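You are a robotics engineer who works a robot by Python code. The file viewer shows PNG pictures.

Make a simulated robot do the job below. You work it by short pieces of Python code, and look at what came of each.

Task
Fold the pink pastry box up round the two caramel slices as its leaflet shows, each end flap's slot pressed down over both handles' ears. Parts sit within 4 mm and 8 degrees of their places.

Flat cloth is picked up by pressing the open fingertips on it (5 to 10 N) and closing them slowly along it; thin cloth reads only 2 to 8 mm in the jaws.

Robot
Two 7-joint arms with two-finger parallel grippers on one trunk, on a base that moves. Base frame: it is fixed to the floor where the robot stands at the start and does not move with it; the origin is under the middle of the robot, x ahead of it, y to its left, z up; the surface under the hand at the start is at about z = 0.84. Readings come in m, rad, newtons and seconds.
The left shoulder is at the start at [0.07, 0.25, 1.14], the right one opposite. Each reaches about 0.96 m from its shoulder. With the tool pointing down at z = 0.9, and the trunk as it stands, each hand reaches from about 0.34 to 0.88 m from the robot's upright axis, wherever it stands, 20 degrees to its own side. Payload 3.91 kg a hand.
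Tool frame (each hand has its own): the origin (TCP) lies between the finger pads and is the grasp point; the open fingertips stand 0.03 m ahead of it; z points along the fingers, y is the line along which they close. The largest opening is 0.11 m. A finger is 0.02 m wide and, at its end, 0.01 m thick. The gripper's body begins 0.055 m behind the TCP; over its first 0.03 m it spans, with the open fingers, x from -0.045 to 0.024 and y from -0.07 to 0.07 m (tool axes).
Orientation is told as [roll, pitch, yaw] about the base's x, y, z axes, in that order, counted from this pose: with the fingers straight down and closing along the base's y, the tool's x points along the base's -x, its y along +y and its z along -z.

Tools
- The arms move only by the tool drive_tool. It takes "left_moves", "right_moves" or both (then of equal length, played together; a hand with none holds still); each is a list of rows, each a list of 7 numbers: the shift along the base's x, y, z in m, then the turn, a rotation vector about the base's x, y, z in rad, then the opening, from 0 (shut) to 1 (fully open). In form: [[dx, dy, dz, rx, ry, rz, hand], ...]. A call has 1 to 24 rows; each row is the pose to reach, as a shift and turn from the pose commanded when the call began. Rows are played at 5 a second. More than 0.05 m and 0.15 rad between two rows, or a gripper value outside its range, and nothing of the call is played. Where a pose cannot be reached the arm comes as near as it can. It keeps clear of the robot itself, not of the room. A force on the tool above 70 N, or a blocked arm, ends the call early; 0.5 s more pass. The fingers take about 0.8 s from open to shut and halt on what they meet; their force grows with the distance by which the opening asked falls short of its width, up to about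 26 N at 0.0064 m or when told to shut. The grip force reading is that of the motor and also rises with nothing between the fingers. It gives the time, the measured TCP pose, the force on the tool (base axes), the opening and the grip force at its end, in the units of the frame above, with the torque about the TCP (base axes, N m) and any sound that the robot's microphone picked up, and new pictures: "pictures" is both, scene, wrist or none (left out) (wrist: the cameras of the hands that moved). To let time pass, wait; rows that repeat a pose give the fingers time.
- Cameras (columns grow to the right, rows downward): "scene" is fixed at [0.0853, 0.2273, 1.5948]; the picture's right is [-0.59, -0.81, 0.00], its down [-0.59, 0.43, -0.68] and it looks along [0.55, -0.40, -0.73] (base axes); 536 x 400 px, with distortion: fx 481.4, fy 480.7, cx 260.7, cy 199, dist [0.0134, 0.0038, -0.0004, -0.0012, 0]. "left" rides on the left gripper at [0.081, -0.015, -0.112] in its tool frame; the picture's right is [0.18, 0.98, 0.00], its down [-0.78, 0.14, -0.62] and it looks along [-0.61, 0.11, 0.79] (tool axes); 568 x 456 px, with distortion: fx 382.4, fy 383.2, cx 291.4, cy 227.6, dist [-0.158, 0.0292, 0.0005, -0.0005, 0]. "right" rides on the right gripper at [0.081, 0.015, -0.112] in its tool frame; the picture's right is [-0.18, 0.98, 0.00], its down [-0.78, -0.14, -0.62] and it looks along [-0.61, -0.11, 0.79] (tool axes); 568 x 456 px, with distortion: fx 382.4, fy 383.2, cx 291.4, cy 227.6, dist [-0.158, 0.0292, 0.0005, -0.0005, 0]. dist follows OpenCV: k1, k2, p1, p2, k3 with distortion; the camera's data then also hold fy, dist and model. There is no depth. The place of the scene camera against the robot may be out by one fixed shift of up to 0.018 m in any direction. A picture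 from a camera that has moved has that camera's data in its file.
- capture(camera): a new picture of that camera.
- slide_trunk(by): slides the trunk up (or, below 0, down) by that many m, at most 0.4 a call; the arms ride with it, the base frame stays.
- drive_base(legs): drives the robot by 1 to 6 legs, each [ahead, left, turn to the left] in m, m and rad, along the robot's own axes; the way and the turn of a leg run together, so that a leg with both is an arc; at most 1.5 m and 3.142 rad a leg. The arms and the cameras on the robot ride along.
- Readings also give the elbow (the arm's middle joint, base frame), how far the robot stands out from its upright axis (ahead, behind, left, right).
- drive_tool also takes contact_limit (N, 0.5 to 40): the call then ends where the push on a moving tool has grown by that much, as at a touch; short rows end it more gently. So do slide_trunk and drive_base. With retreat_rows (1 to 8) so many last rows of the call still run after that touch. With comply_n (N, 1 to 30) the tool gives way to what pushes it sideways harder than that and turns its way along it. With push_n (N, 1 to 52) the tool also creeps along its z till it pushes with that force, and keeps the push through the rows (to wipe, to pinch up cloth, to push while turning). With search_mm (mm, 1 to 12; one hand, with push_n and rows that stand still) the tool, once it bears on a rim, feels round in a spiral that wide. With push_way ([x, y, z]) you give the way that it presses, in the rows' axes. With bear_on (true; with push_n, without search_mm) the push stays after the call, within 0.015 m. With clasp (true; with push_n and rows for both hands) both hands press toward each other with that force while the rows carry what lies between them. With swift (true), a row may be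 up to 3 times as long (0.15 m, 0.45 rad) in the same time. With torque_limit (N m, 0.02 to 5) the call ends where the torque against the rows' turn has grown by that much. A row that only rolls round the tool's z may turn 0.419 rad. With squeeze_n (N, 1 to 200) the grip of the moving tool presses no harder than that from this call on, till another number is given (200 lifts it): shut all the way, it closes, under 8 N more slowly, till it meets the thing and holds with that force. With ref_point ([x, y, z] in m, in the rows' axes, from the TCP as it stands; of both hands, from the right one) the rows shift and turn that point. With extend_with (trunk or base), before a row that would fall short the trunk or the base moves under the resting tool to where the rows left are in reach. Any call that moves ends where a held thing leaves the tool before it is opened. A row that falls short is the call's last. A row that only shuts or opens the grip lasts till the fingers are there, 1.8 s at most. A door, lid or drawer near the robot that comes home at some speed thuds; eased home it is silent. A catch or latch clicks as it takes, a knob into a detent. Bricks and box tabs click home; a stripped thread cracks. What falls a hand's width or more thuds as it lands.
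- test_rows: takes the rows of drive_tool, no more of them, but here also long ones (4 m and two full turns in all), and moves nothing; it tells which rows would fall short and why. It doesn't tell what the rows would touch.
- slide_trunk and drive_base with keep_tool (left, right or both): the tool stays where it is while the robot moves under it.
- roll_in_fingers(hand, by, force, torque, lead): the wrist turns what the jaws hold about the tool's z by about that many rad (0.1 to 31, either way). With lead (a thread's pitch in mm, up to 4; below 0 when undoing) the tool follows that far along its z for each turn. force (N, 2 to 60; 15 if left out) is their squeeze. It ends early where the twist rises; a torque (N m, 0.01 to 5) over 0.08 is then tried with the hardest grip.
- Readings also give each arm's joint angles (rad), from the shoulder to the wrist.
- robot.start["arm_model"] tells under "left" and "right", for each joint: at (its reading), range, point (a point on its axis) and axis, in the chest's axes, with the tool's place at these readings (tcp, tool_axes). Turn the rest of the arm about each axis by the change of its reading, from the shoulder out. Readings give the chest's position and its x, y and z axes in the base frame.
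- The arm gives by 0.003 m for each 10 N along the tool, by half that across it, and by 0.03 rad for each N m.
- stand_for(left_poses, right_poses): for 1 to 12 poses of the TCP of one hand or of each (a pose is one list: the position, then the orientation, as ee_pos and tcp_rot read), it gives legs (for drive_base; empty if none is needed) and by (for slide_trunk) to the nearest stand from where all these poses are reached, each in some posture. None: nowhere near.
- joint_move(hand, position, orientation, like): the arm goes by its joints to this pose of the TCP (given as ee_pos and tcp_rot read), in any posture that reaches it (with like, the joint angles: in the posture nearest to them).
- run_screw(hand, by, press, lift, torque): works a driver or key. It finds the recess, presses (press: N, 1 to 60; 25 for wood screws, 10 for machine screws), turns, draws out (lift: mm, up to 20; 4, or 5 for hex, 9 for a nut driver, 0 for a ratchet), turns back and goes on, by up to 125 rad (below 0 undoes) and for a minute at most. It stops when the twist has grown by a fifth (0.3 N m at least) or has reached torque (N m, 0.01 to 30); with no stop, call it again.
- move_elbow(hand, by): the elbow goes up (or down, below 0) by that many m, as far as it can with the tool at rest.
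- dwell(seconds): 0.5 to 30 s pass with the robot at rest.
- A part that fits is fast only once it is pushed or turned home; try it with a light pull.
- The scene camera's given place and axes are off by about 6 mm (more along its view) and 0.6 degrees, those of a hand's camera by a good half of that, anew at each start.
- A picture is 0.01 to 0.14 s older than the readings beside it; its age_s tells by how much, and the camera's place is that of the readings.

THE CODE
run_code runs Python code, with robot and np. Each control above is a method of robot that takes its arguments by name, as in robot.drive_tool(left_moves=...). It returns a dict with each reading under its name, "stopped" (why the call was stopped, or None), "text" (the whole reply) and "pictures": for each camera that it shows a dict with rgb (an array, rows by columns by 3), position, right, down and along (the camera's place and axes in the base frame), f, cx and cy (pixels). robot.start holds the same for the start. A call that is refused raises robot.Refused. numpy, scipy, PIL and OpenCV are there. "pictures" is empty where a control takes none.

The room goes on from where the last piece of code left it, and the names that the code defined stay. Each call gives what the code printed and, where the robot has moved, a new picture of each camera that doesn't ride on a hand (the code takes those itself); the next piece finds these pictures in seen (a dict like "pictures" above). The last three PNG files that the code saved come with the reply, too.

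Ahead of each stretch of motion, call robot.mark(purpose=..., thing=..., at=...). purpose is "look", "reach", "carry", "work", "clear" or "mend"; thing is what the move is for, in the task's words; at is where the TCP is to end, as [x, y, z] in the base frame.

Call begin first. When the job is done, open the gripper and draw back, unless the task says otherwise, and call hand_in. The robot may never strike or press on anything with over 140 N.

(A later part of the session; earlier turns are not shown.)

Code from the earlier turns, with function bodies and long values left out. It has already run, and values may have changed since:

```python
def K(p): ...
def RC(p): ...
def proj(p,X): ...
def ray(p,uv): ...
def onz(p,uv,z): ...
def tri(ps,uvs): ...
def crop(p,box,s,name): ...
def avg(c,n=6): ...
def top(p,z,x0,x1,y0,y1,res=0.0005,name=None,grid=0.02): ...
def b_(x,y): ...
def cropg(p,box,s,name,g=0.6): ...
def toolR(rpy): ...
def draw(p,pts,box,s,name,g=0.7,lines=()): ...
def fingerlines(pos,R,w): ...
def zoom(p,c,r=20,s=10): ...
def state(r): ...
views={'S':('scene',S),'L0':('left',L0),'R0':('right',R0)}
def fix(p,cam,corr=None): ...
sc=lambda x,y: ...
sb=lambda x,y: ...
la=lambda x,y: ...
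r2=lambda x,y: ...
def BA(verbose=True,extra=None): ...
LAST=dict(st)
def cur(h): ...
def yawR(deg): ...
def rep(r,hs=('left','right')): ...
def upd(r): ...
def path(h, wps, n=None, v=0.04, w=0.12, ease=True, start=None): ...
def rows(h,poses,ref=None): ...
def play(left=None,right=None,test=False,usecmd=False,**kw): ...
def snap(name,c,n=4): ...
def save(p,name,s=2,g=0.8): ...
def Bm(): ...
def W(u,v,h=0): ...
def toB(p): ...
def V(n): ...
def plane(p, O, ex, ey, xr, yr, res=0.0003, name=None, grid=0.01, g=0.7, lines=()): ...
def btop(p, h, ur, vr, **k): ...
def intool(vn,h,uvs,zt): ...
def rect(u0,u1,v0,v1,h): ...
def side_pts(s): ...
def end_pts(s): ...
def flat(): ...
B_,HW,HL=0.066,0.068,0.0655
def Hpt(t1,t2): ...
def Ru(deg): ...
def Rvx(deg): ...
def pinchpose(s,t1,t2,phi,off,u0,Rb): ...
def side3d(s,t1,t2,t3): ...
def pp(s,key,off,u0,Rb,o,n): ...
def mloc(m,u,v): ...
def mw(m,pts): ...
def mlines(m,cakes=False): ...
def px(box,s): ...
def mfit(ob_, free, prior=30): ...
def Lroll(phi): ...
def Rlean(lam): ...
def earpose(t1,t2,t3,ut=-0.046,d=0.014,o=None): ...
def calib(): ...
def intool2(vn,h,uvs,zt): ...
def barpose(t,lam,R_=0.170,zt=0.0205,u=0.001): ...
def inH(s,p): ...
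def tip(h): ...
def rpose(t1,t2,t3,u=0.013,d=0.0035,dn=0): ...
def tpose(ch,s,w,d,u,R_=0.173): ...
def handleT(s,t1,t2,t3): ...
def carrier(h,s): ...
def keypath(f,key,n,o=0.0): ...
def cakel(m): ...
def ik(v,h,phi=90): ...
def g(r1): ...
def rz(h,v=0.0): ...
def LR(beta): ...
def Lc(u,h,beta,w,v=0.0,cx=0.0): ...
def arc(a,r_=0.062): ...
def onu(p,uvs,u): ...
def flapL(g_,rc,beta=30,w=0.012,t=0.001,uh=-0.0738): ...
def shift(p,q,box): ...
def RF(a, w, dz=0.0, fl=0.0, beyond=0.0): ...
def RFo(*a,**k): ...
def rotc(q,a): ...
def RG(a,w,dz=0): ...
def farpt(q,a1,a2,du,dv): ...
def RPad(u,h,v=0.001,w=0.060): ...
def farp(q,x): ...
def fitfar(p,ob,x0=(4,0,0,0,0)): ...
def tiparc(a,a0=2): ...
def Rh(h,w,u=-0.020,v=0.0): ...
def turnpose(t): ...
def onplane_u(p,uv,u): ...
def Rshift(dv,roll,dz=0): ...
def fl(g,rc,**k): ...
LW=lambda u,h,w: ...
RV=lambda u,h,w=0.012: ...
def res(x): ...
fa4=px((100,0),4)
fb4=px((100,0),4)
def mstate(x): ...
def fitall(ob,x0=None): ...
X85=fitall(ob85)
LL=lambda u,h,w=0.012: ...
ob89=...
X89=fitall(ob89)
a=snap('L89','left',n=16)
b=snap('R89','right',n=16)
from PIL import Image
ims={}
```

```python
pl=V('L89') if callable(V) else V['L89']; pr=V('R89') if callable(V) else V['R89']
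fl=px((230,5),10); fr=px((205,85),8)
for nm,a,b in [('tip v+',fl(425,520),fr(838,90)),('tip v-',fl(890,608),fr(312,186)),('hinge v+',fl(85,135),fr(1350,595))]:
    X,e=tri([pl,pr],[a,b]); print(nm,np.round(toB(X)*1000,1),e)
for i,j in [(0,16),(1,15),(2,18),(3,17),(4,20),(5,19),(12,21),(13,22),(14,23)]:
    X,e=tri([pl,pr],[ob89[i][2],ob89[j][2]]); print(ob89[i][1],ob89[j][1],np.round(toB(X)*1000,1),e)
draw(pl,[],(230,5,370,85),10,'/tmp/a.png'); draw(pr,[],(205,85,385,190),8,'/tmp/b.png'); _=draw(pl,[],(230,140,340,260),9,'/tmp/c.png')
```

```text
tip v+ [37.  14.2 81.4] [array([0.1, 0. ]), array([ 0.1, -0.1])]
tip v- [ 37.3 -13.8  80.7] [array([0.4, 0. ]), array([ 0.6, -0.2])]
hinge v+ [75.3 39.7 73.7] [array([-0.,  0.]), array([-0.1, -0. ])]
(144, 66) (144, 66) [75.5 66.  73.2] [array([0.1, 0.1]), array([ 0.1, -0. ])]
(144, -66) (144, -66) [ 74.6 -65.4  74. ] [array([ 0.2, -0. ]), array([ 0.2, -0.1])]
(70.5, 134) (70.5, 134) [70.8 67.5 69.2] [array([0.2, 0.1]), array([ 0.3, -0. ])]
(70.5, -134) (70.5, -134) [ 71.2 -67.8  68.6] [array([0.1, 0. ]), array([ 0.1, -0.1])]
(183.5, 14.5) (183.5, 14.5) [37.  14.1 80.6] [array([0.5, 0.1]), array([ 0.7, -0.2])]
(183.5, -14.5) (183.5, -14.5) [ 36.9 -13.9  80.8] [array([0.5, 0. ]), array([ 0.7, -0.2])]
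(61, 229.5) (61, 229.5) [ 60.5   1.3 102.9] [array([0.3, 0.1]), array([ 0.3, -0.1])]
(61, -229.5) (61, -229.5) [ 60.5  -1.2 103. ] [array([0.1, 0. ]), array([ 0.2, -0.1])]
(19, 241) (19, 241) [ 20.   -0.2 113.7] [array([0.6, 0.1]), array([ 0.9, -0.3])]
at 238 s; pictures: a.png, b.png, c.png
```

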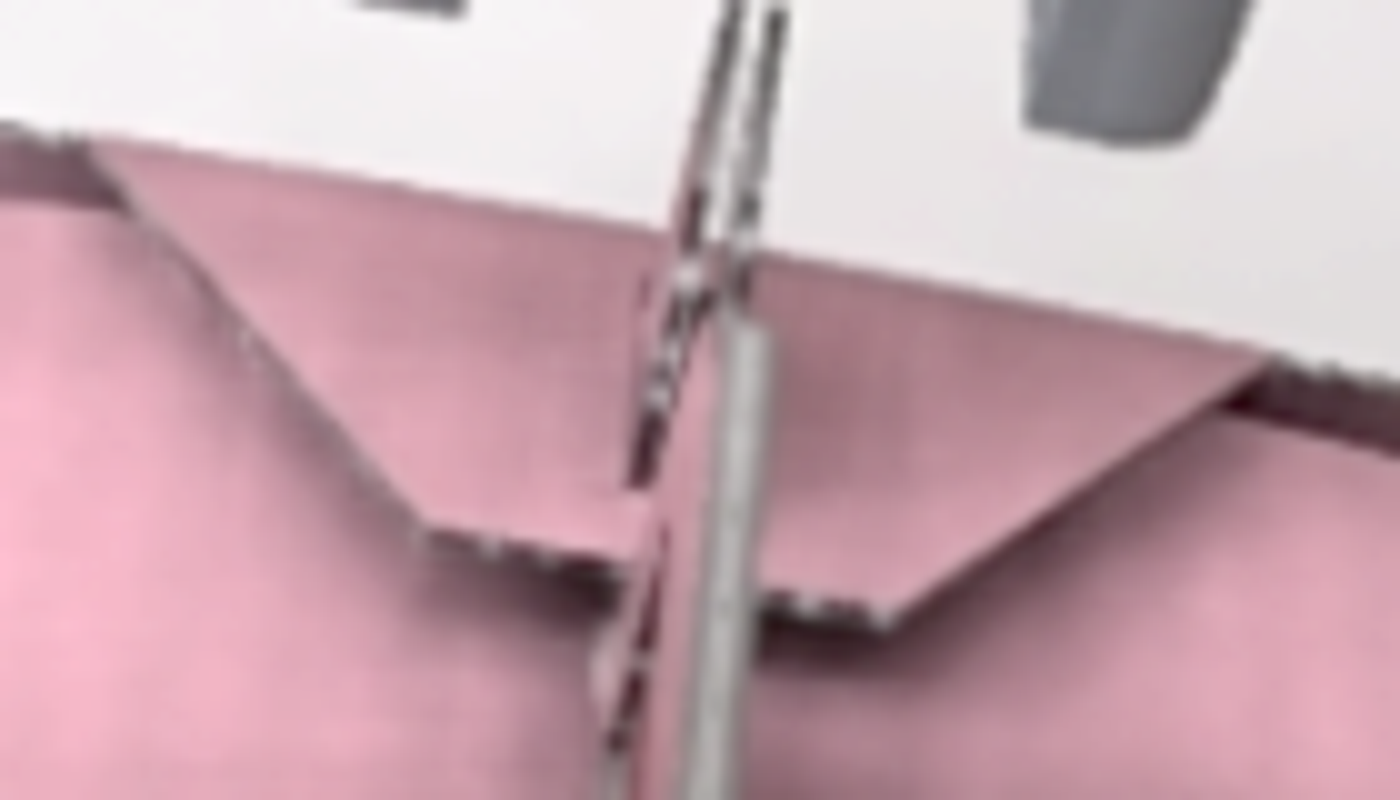

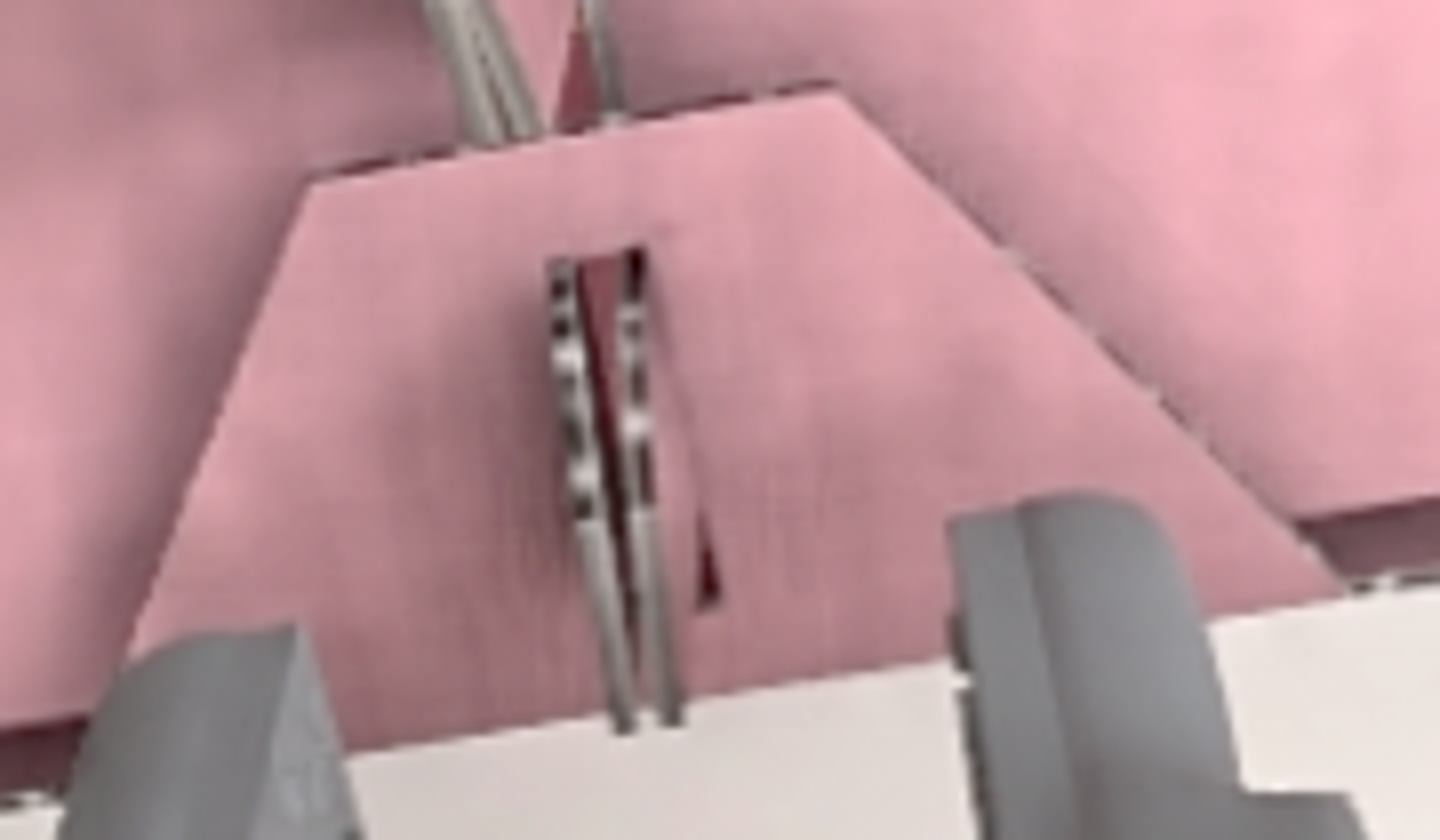

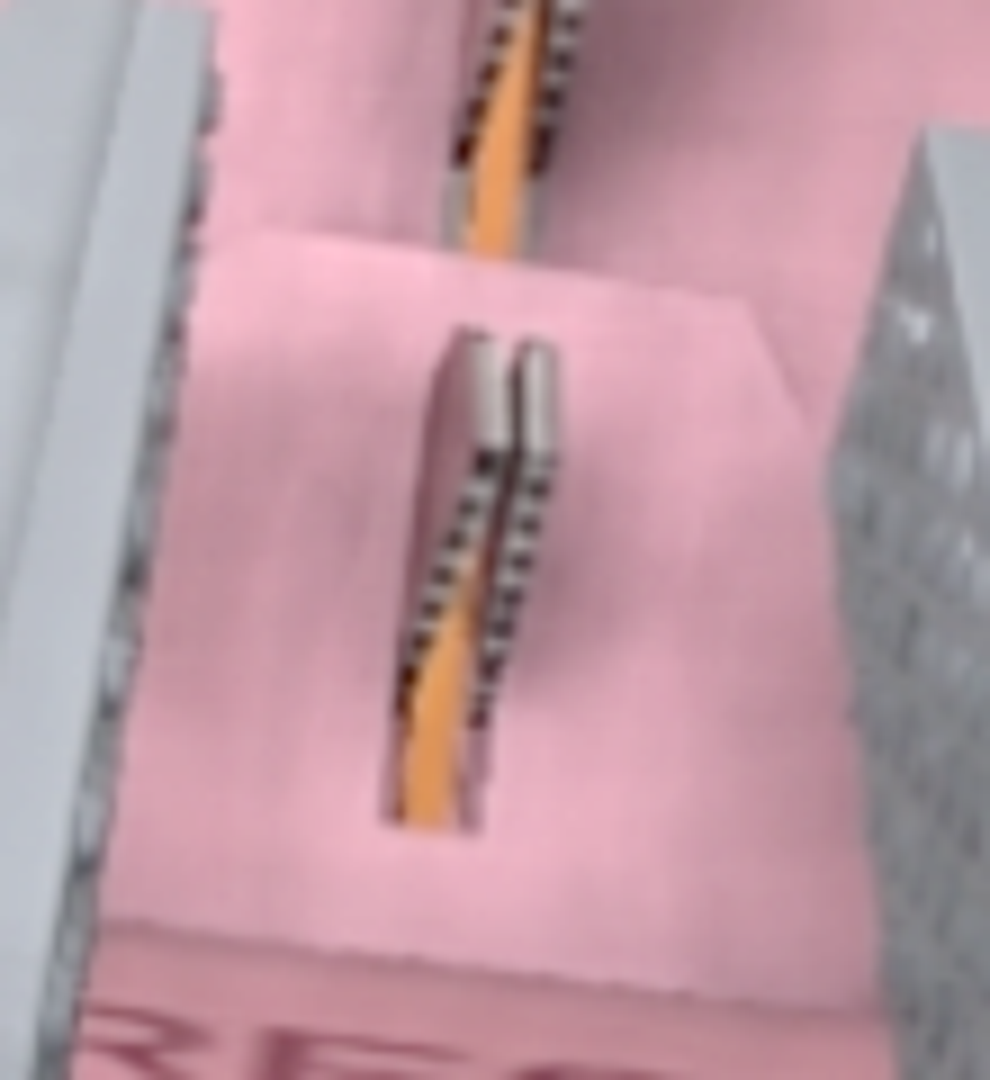

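```python
print(B_,HW,HL)
for nm,a,b in [('v+ root',fl(635,485),fr(635,250)),('v+ mid',fl(697,190),fr(643,515)),('v+ tip',fl(735,0),fr(675,725)),('v- mid',fl(748,190),fr(588,520)),('v- tip',fl(778,8),fr(627,733))]:
    X,e=tri([pl,pr],[a,b]); print(nm,np.round(toB(X)*1000,1),e)
print(list(views.keys()))
```

```text
0.066 0.068 0.0655
v+ root [44.2  2.1 80.3] [array([0.1, 0. ]), array([ 0.2, -0.1])]
v+ mid [52.3  1.4 95.7] [array([0.5, 0.1]), array([ 0.7, -0.2])]
v+ tip [ 60.8   1.2 102.6] [array([0.1, 0. ]), array([ 0.1, -0.1])]
v- mid [51.4 -1.3 97. ] [array([0.4, 0.1]), array([ 0.6, -0.2])]
v- tip [ 60.8  -1.3 102.6] [array([0.1, 0. ]), array([ 0.1, -0. ])]
['S', 'L0', 'R0', 'L1', 'L2', 'L3', 'R3', 'L4', 'R4', 'S4', 'L5', 'R5', 'L6', 'R6', 'L7', 'L8', 'R8', 'L9', 'L10', 'R10', 'L11', 'R11', 'L12', 'L13', 'R13', 'L14', 'L15', 'L16', 'R16', 'S16', 'L17', 'R17', 'S17', 'L18', 'R18', 'S18', 'L19', 'R19', 'S19', 'L20', 'R20', 'L21', 'R21', 'S21', 'R22', 'S22', 'R23', 'S23', 'R24', 'S24', 'L24', 'L25', 'R25', 'S25', 'L26', 'R26', 'S26', 'R27', 'S27', 'R28', 'S28', 'R29', 'R30', 'R31', 'S31', 'R32', 'R33', 'L34', 'R34', 'L35', 'R35', 'L36', 'R36', 'L37', 'R37', 'L38', 'R38', 'L39', 'R39', 'L40', 'R40', 'L41', 'L42', 'L43', 'R43', 'L44', 'R44', 'L45', 'R45', 'L46', 'R46', 'c1L', 'c1R', 'c1S', 'L47', 'R47', 'L48', 'R48', 'L49', 'R49', 'L50', 'R50', 'L51', 'L52', 'R52', 'L53', 'R53', 'L54', 'R54', 'L55', 'R55', 'L56', 'R56', 'L57', 'R57', 'L58', 'R58', 'S58', 'L59', 'R59', 'R60', 'R61', 'L62', 'R62', 'R63', 'R64', 'R65', 'L65', 'R66', 'R67', 'L67', 'R68', 'L68', 'R69', 'L69', 'R70', 'L70', 'L71', 'L72', 'R72', 'L73', 'R73', 'L74', 'R74', 'S74', 'L75', 'R75', 'L76', 'R76', 'L77', 'R77', 'L78', 'R78', 'L79', 'R79', 'L80', 'R80', 'L81', 'R81', 'L82', 'R82', 'L83', 'R83', 'L84', 'R84',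 'L85', 'R85', 'L86', 'R86', 'L87', 'R87', 'L88', 'L89', 'R89']
at 238 s; pictures: none, as the robot has not moved
```

```python
tiles=[]
for k in [85,86,87]:
    row=[]
    for c in 'LR':
        n=f'{c}{k}'
        if n in views:
            p=V(n); row.append(draw(p,[],(100,0,480,300),2,None))
            print(n,np.round(toB(p['position'])*1000,1))
        else: row.append(np.zeros((600,760,3),np.uint8))
    tiles.append(np.hstack(row))
Image.fromarray(np.vstack(tiles)).save('/tmp/a.png')
print(np.round(toB(pl['position'])*1000,1),np.round(toB(pr['position'])*1000,1))
```

```text
L85 [-130.9   13.2  246. ]
R85 [-12.6  14.4 239. ]
L86 [-131.    13.2  245.9]
R86 [-12.7  14.3 239. ]
L87 [-122.9   13.5  207.7]
R87 [-32.9  12.2 198. ]
[-135.8   13.9  243.7] [-15.3  15.2 237.4]
at 238 s; pictures: a.png
```

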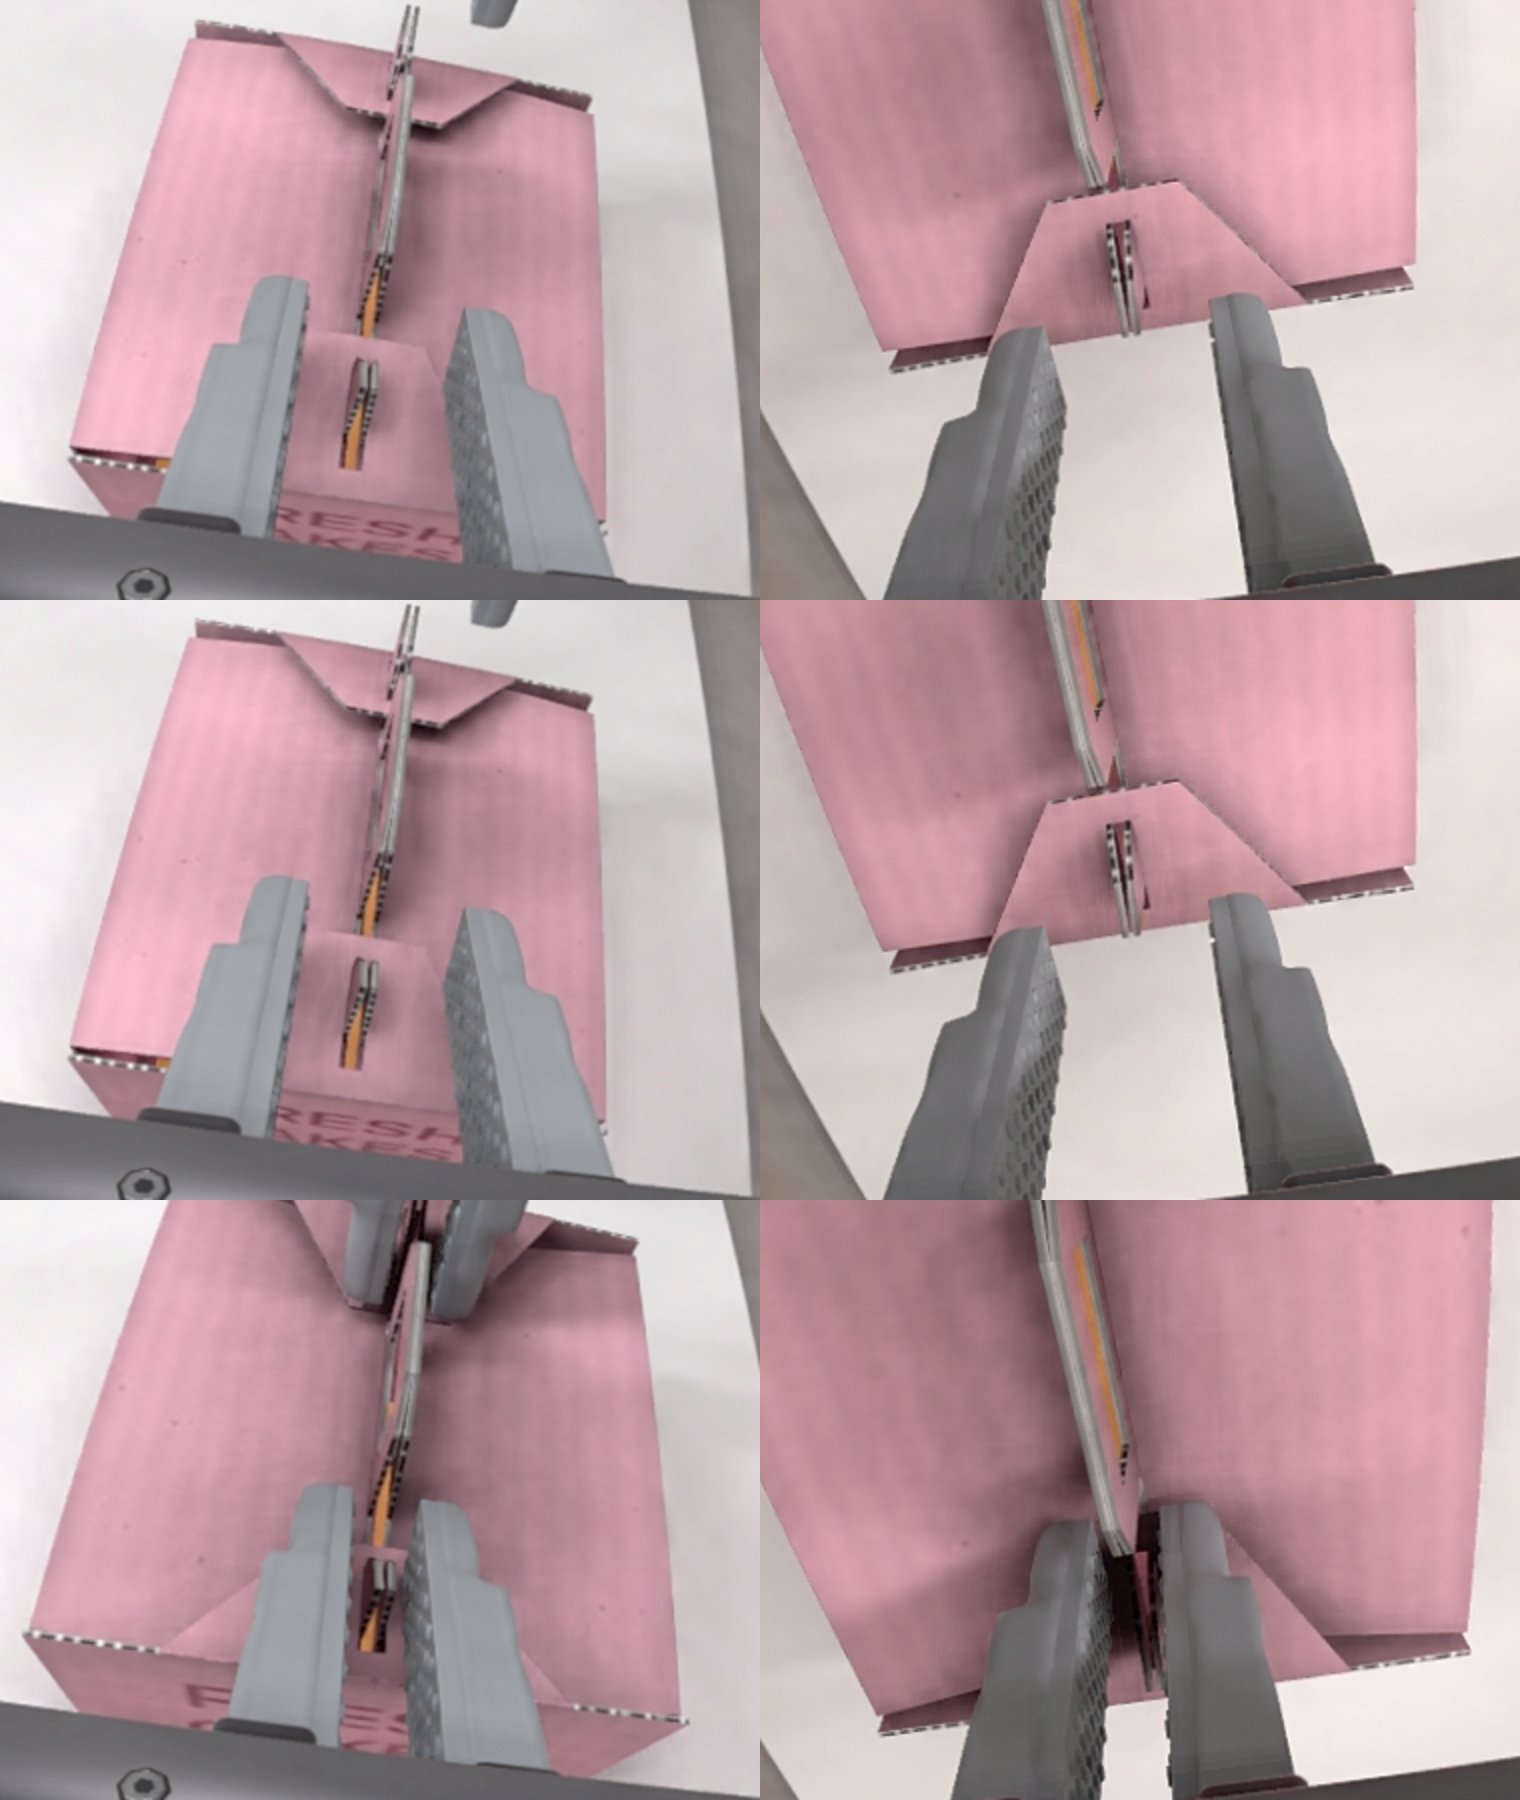

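```python
p87=V('L87'); q87=V('R87')
draw(p87,[],(230,0,380,130),9,'/tmp/a.png'); draw(p87,[],(200,130,380,270),8,'/tmp/b.png')
def hit_v(p,uv,v):
    d=ray(p,uv)[0]; o=toB(p['position']); db=d@Bm(); t=(v-o[1])/db[1]; return (o+t*db)*1000
def hit_u(p,uv,u):
    d=ray(p,uv)[0]; o=toB(p['position']); db=d@Bm(); t=(u-o[0])/db[0]; return (o+t*db)*1000
for uv in [(275,52.5),(326,61)]:
    print([np.round(hit_u(p87,np.array(uv),u),1) for u in (.036,.038,.040)])
print('near tip',[np.round(hit_u(p87,np.array([290,173.5]),u),1) for u in (-.036,-.038,-.040)])
print('handle top far corner',[np.round(hit_u(p87,np.array([311,21]),u),1) for u in (.019,.020)])
```

```text
[array([36. , 12.5, 61. ]), array([38. , 12.4, 59.1]), array([40. , 12.4, 57.3])]
[array([ 36. , -15.1,  61.4]), array([ 38. , -15.4,  59.6]), array([ 40. , -15.8,  57.7])]
near tip [array([-36. ,  -1.7,  60.4]), array([-38. ,  -1.3,  63.8]), array([-40. ,  -1. ,  67.2])]
handle top far corner [array([19. , -0.5, 98. ]), array([20. , -0.6, 97.2])]
at 238 s; pictures: a.png, b.png
```

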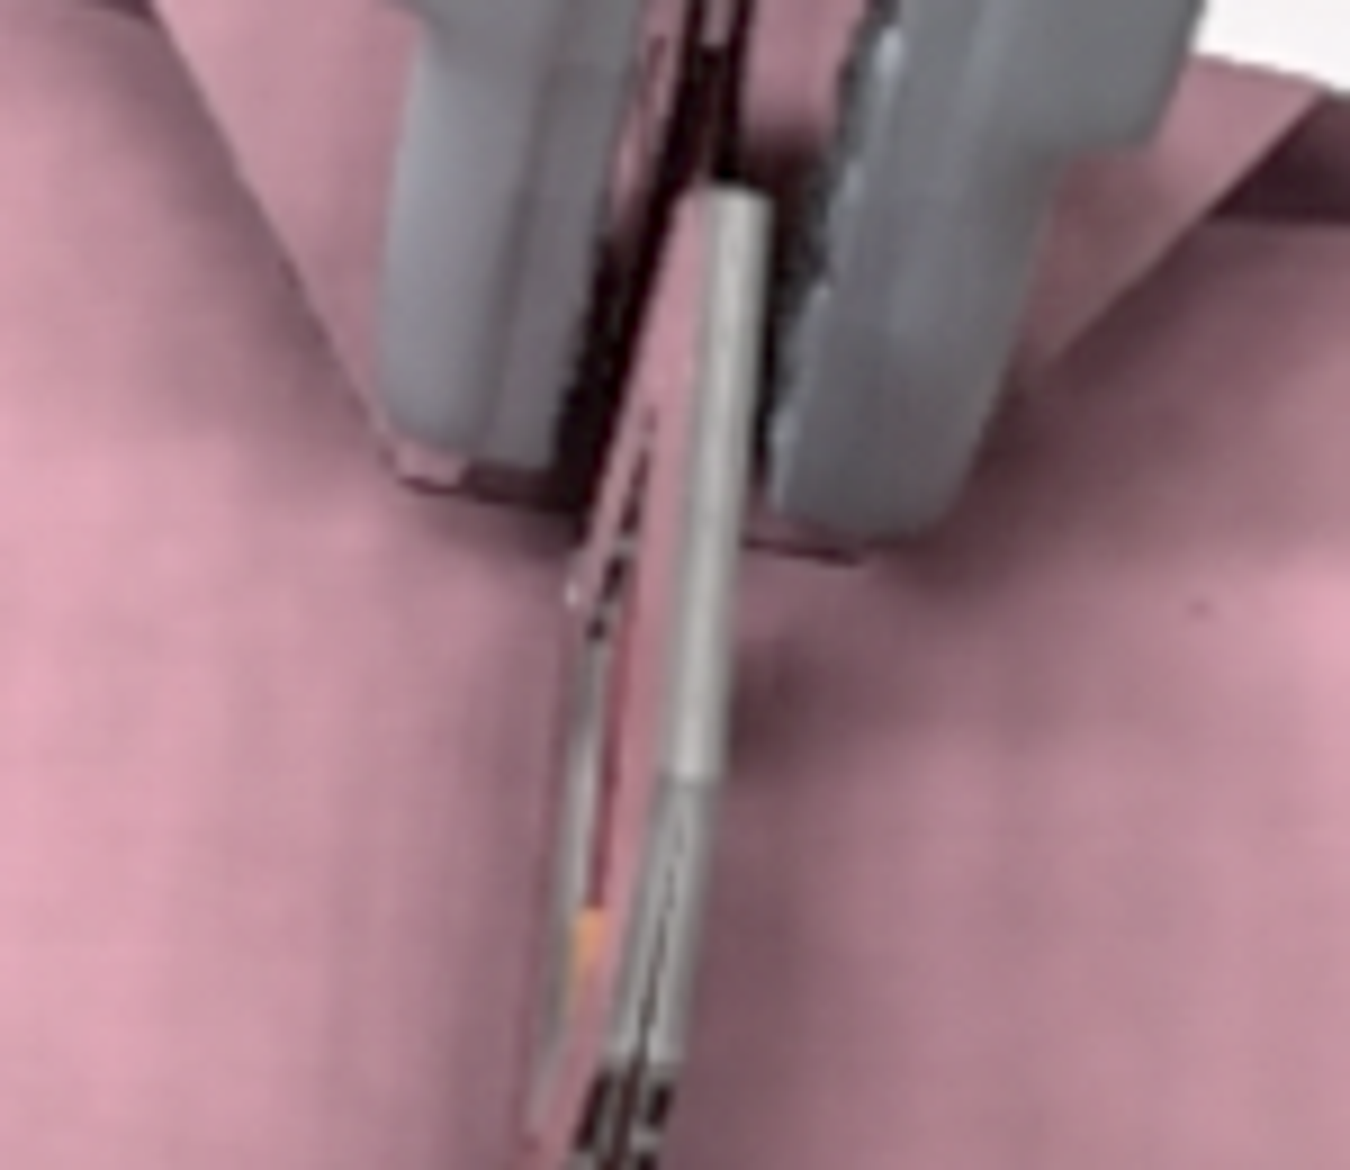

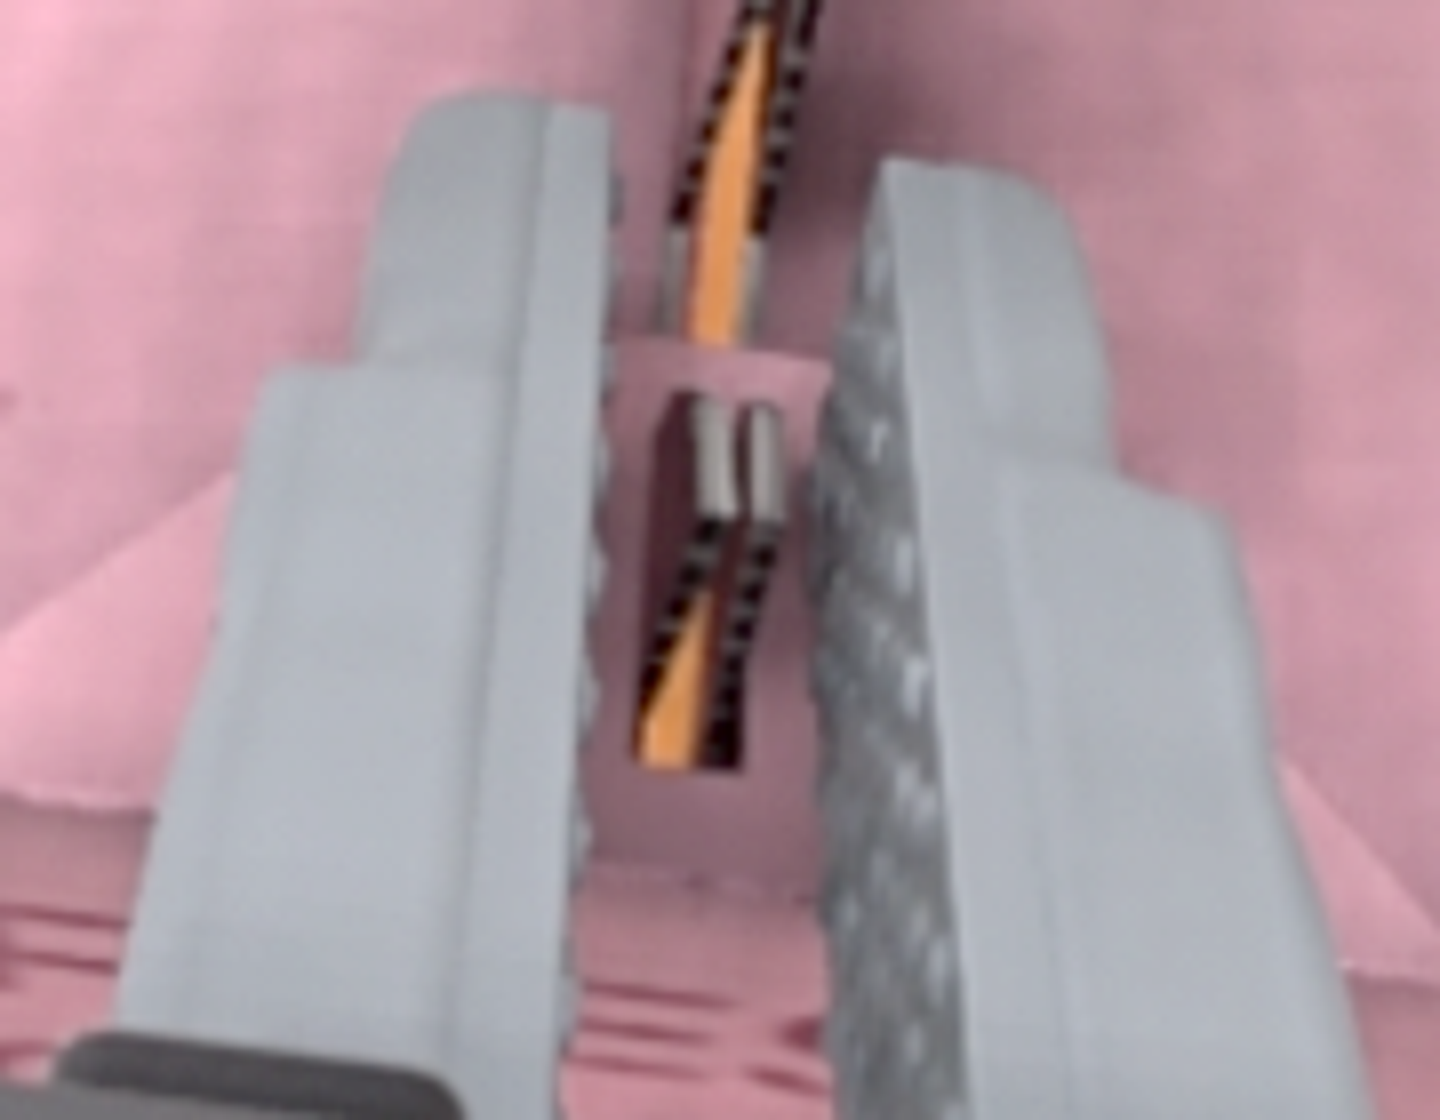

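```python
robot.mark(purpose='work',thing="end flaps' slots down over the ears",at=[float(x) for x in RV(0.0415,.073)[0]])
L=[LL(-52,104,.022),LL(-48,98,.014),LL(-45,92),LL(-43.5,88)]
R=[RV(.057,.103,.022),RV(.050,.096,.014),RV(.044,.089),RV(.042,.085)]
L+=[LL(-43,h) for h in (85,82.5,80,78.5,77.5,77.5,77.5)]
R+=[RV(0.0415,h/1000) for h in (81.5,78.5,76,74,73,73,73)]
r=play(left=L,right=R,contact_limit=14)
p90=snap('L90','left'); q90=snap('R90','right')
print(np.round(toB(tip('left'))*1000,1),np.round(toB(tip('right'))*1000,1))
draw(p90,[],(200,0,380,270),5,'/tmp/a.png'); _=draw(q90,[],(180,0,400,260),5,'/tmp/b.png')
```

```text
t 240.8 stopped: None
  left pos [0.5662, -0.3096, 0.9474] rot [   0.2   59.9 -169.2] F [-0.1, 0.0, 2.6] T [0.02, -0.05, -0.01] w 0.0125 gf 0.0
  right pos [0.675, -0.2902, 0.9569] rot [-0.1  0.1 10.9] F [0.0, 0.5, 0.0] T [0.01, -0.01, -0.01] w 0.0122 gf 0.5
[-44.6  -0.8  78.9] [41.6 -2.2 74.4]
at 241 s; pictures: scene, a.png, b.png
```

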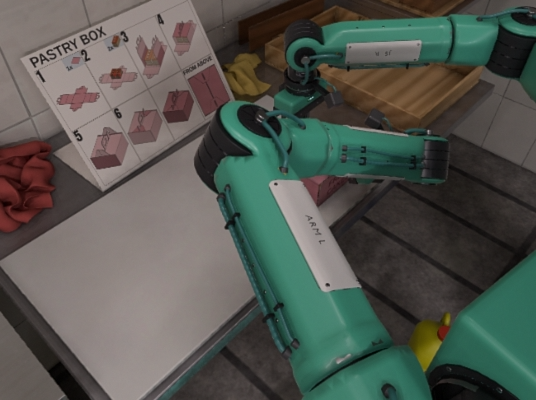

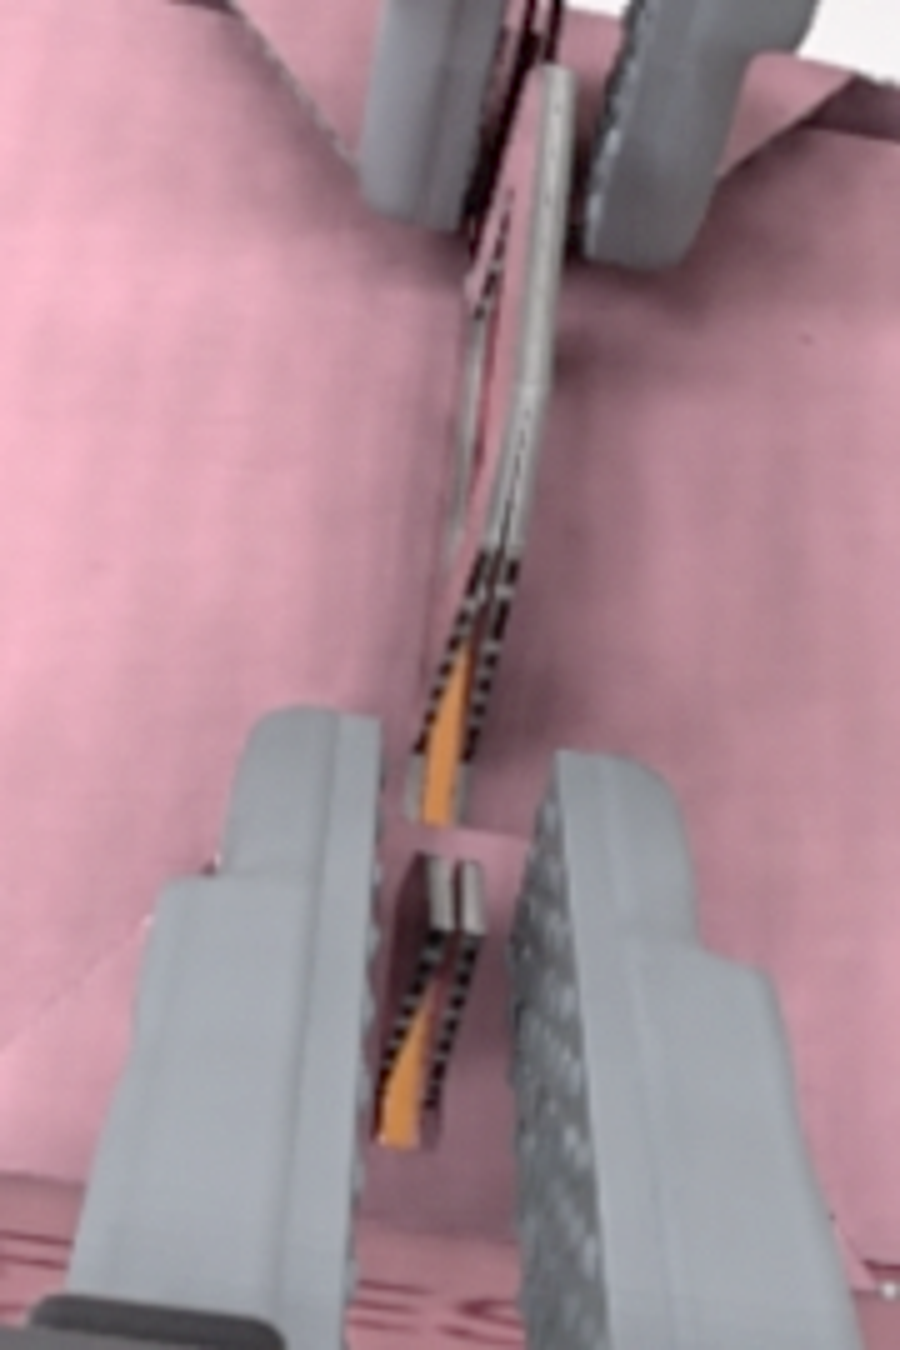

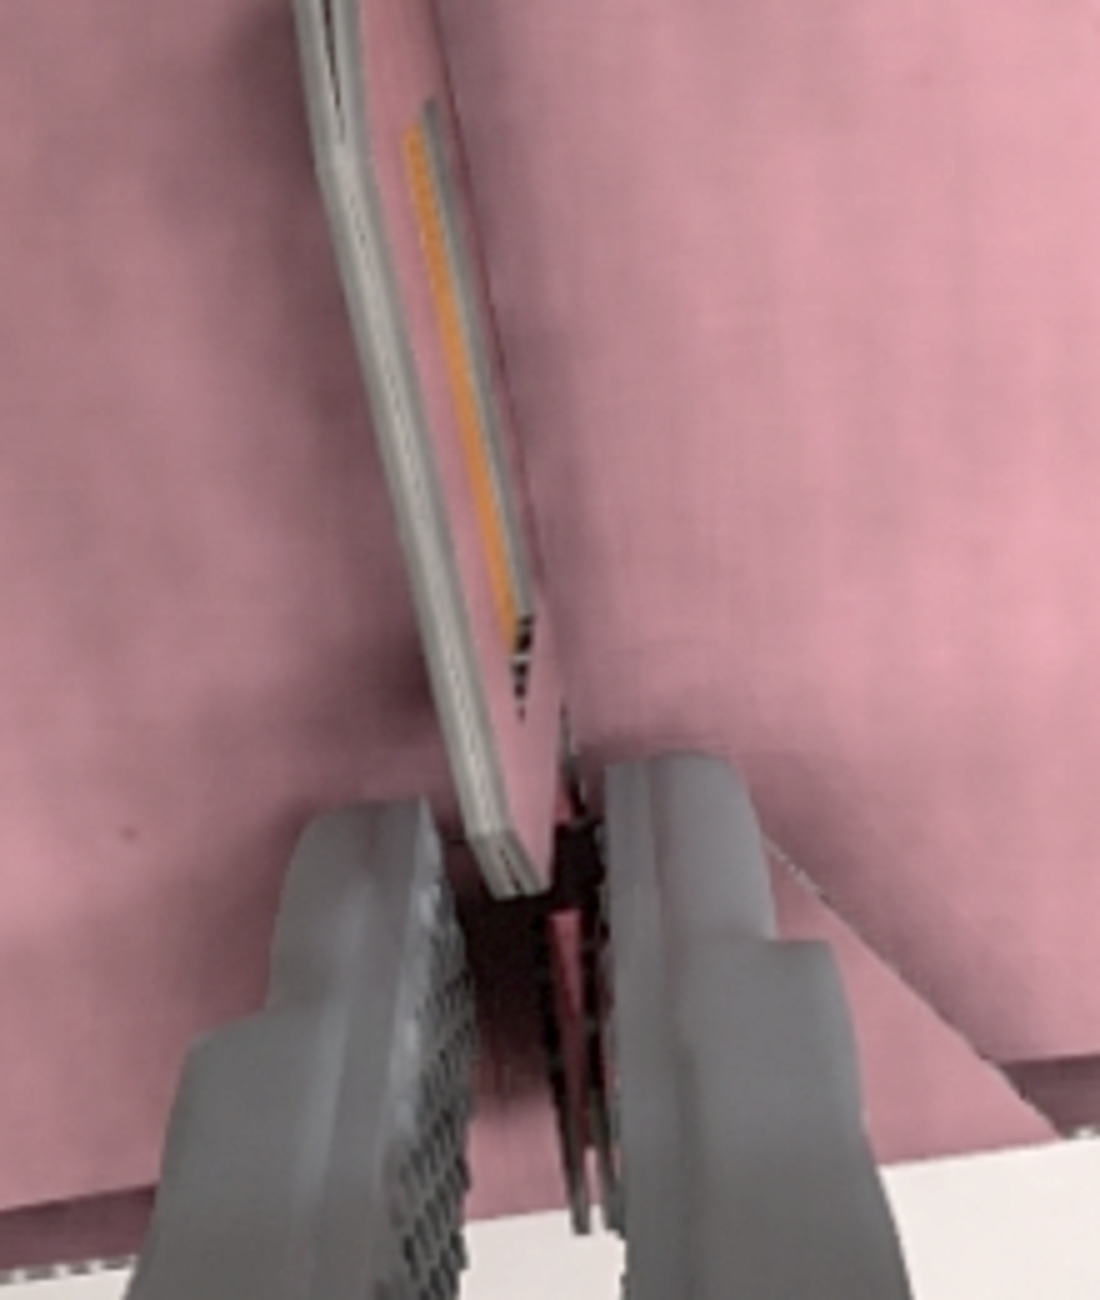

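```python
f1=px((200,0),5); f2=px((180,0),5)
for nm,a,b in [('handle far',f1(553,68),f2(490,832)),('handle near',f1(530,385),f2(342,160))]:
    X,e=tri([p90,q90],[a,b]); print(nm,np.round(toB(X)*1000,1),e)
print('near tip',[np.round(hit_u(p90,f1(450,828),u),1) for u in (-.034,-.035,-.036,-.037)])
print('near slot outer end',[np.round(hit_u(p90,f1(408,1146),u),1) for u in (-.067,-.068,-.069)])
# far flap side edge v+ : points in both views
for uv in [f1(232,2),f1(355,170)]:
    pass
def plane_hit_line(pa,a1,a2,pb,b):
    d1=ray(pa,a1)[0]; d2=ray(pa,a2)[0]; n=np.cross(d1,d2); d=ray(pb,b)[0]
    t=n@(pa['position']-pb['position'])/(n@d); return pb['position']+t*d
for b in [f2(770,838),f2(900,972),f2(1060,1132)]:
    print('far edge',np.round(toB(plane_hit_line(p90,f1(232,2),f1(355,170),q90,b))*1000,1))
print(LAST['text'][:1500])
```

```text
handle far [ 1.940e+01 -1.000e-01  1.066e+02] [array([1.2, 0.1]), array([ 1.8, -0.4])]
handle near [-19.3  -0.3 107.4] [array([0.6, 0.1]), array([ 0.9, -0.2])]
near tip [array([-34. ,  -1.6,  66.5]), array([-35. ,  -1.4,  68.1]), array([-36. ,  -1.3,  69.7]), array([-37. ,  -1.1,  71.3])]
near slot outer end [array([-67. ,  -0.5,  70.4]), array([-68. ,  -0.2,  72.8]), array([-69. ,   0. ,  75.3])]
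far edge [41.2 16.9 73.6]
far edge [56.5 26.4 72.3]
far edge [76.5 39.7 71.8]
time: 240.8
left_ee_pos: [0.5662, -0.3096, 0.9474]
left_tcp_rot: [0.003, 1.046, -2.953]
left_contact_force: [-0.1, 0.0, 2.6]
left_mean force: [-0.24, -0.05, 2.33]
left_wrist_torque: [0.02, -0.05, -0.01]
left_grip_width: 0.0125
left_finger_force: 0.0
left_joint angles: [1.719, -0.197, -1.972, 1.653, 0.764, -1.674, -0.986]
left_elbow: [0.4584, -0.0054, 1.1994]
right_ee_pos: [0.675, -0.2902, 0.9569]
right_tcp_rot: [-0.002, 0.002, 0.191]
right_contact_force: [0.0, 0.5, 0.0]
right_mean force: [-0.26, 0.63, 0.09]
right_wrist_torque: [0.01, -0.01, -0.01]
right_grip_width: 0.0122
right_finger_force: 0.5
right_joint angles: [1.616, 0.471, -1.635, 1.41, -1.529, 1.534, -2.396]
right_elbow: [0.4342, -0.572, 1.1639]
left joints allow a turn about the tool's z of: [1.745, -4.538]
right joints allow a turn about the tool's z of: [5.411, -0.524]
trunk travel left (down, up): [-0.583, 0.357]
robot x, y, heading: [0.0013, -0.1557, -0.002]
stands out: [0.73, 0.29, 0.319, 0.49]
chest position: [0.0049, -0.1611, 1.1483]
chest axes: [[1.0, 0.0003, -0.0043], [-0.0003, 1.0, 0.0012], [0.0043, -0.0012, 1.0]]
at 241 s; pictures: none, as the robot has not moved
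```

```python
L=[LL(-44,h) for h in (80.5,82.5,84.5,86,86,86)]
R=[RV(0.0415,h/1000) for h in (73.7,73,72.5,72,72,72)]
r=play(left=L,right=R,contact_limit=14)
print([l for l in r['text'].split('\n') if 'mean' in l])
p91=snap('L91','left'); q91=snap('R91','right')
print(np.round(toB(tip('left'))*1000,1),np.round(toB(tip('right'))*1000,1))
draw(p91,[],(200,0,380,270),5,'/tmp/a.png'); _=draw(q91,[],(180,0,400,260),5,'/tmp/b.png')
```

```text
t 242.2 stopped: None
  left pos [0.5683, -0.3091, 0.9529] rot [ 1.000e-01  6.000e+01 -1.687e+02] F [0.4, -0.7, 0.9] T [0.01, -0.02, 0.02] w 0.0125 gf 0.0
  right pos [0.6744, -0.2876, 0.9557] rot [-0.1  0.1 10.9] F [-1.5, 0.5, 2.2] T [0.04, -0.01, 0.03] w 0.0122 gf 0.1
['left_mean force: [0.19, 0.09, 0.66]', 'right_mean force: [-0.85, 0.66, 2.68]']
[-42.4  -0.4  84.4] [41.5  0.5 73.2]
at 242 s; pictures: scene, a.png, b.png
```

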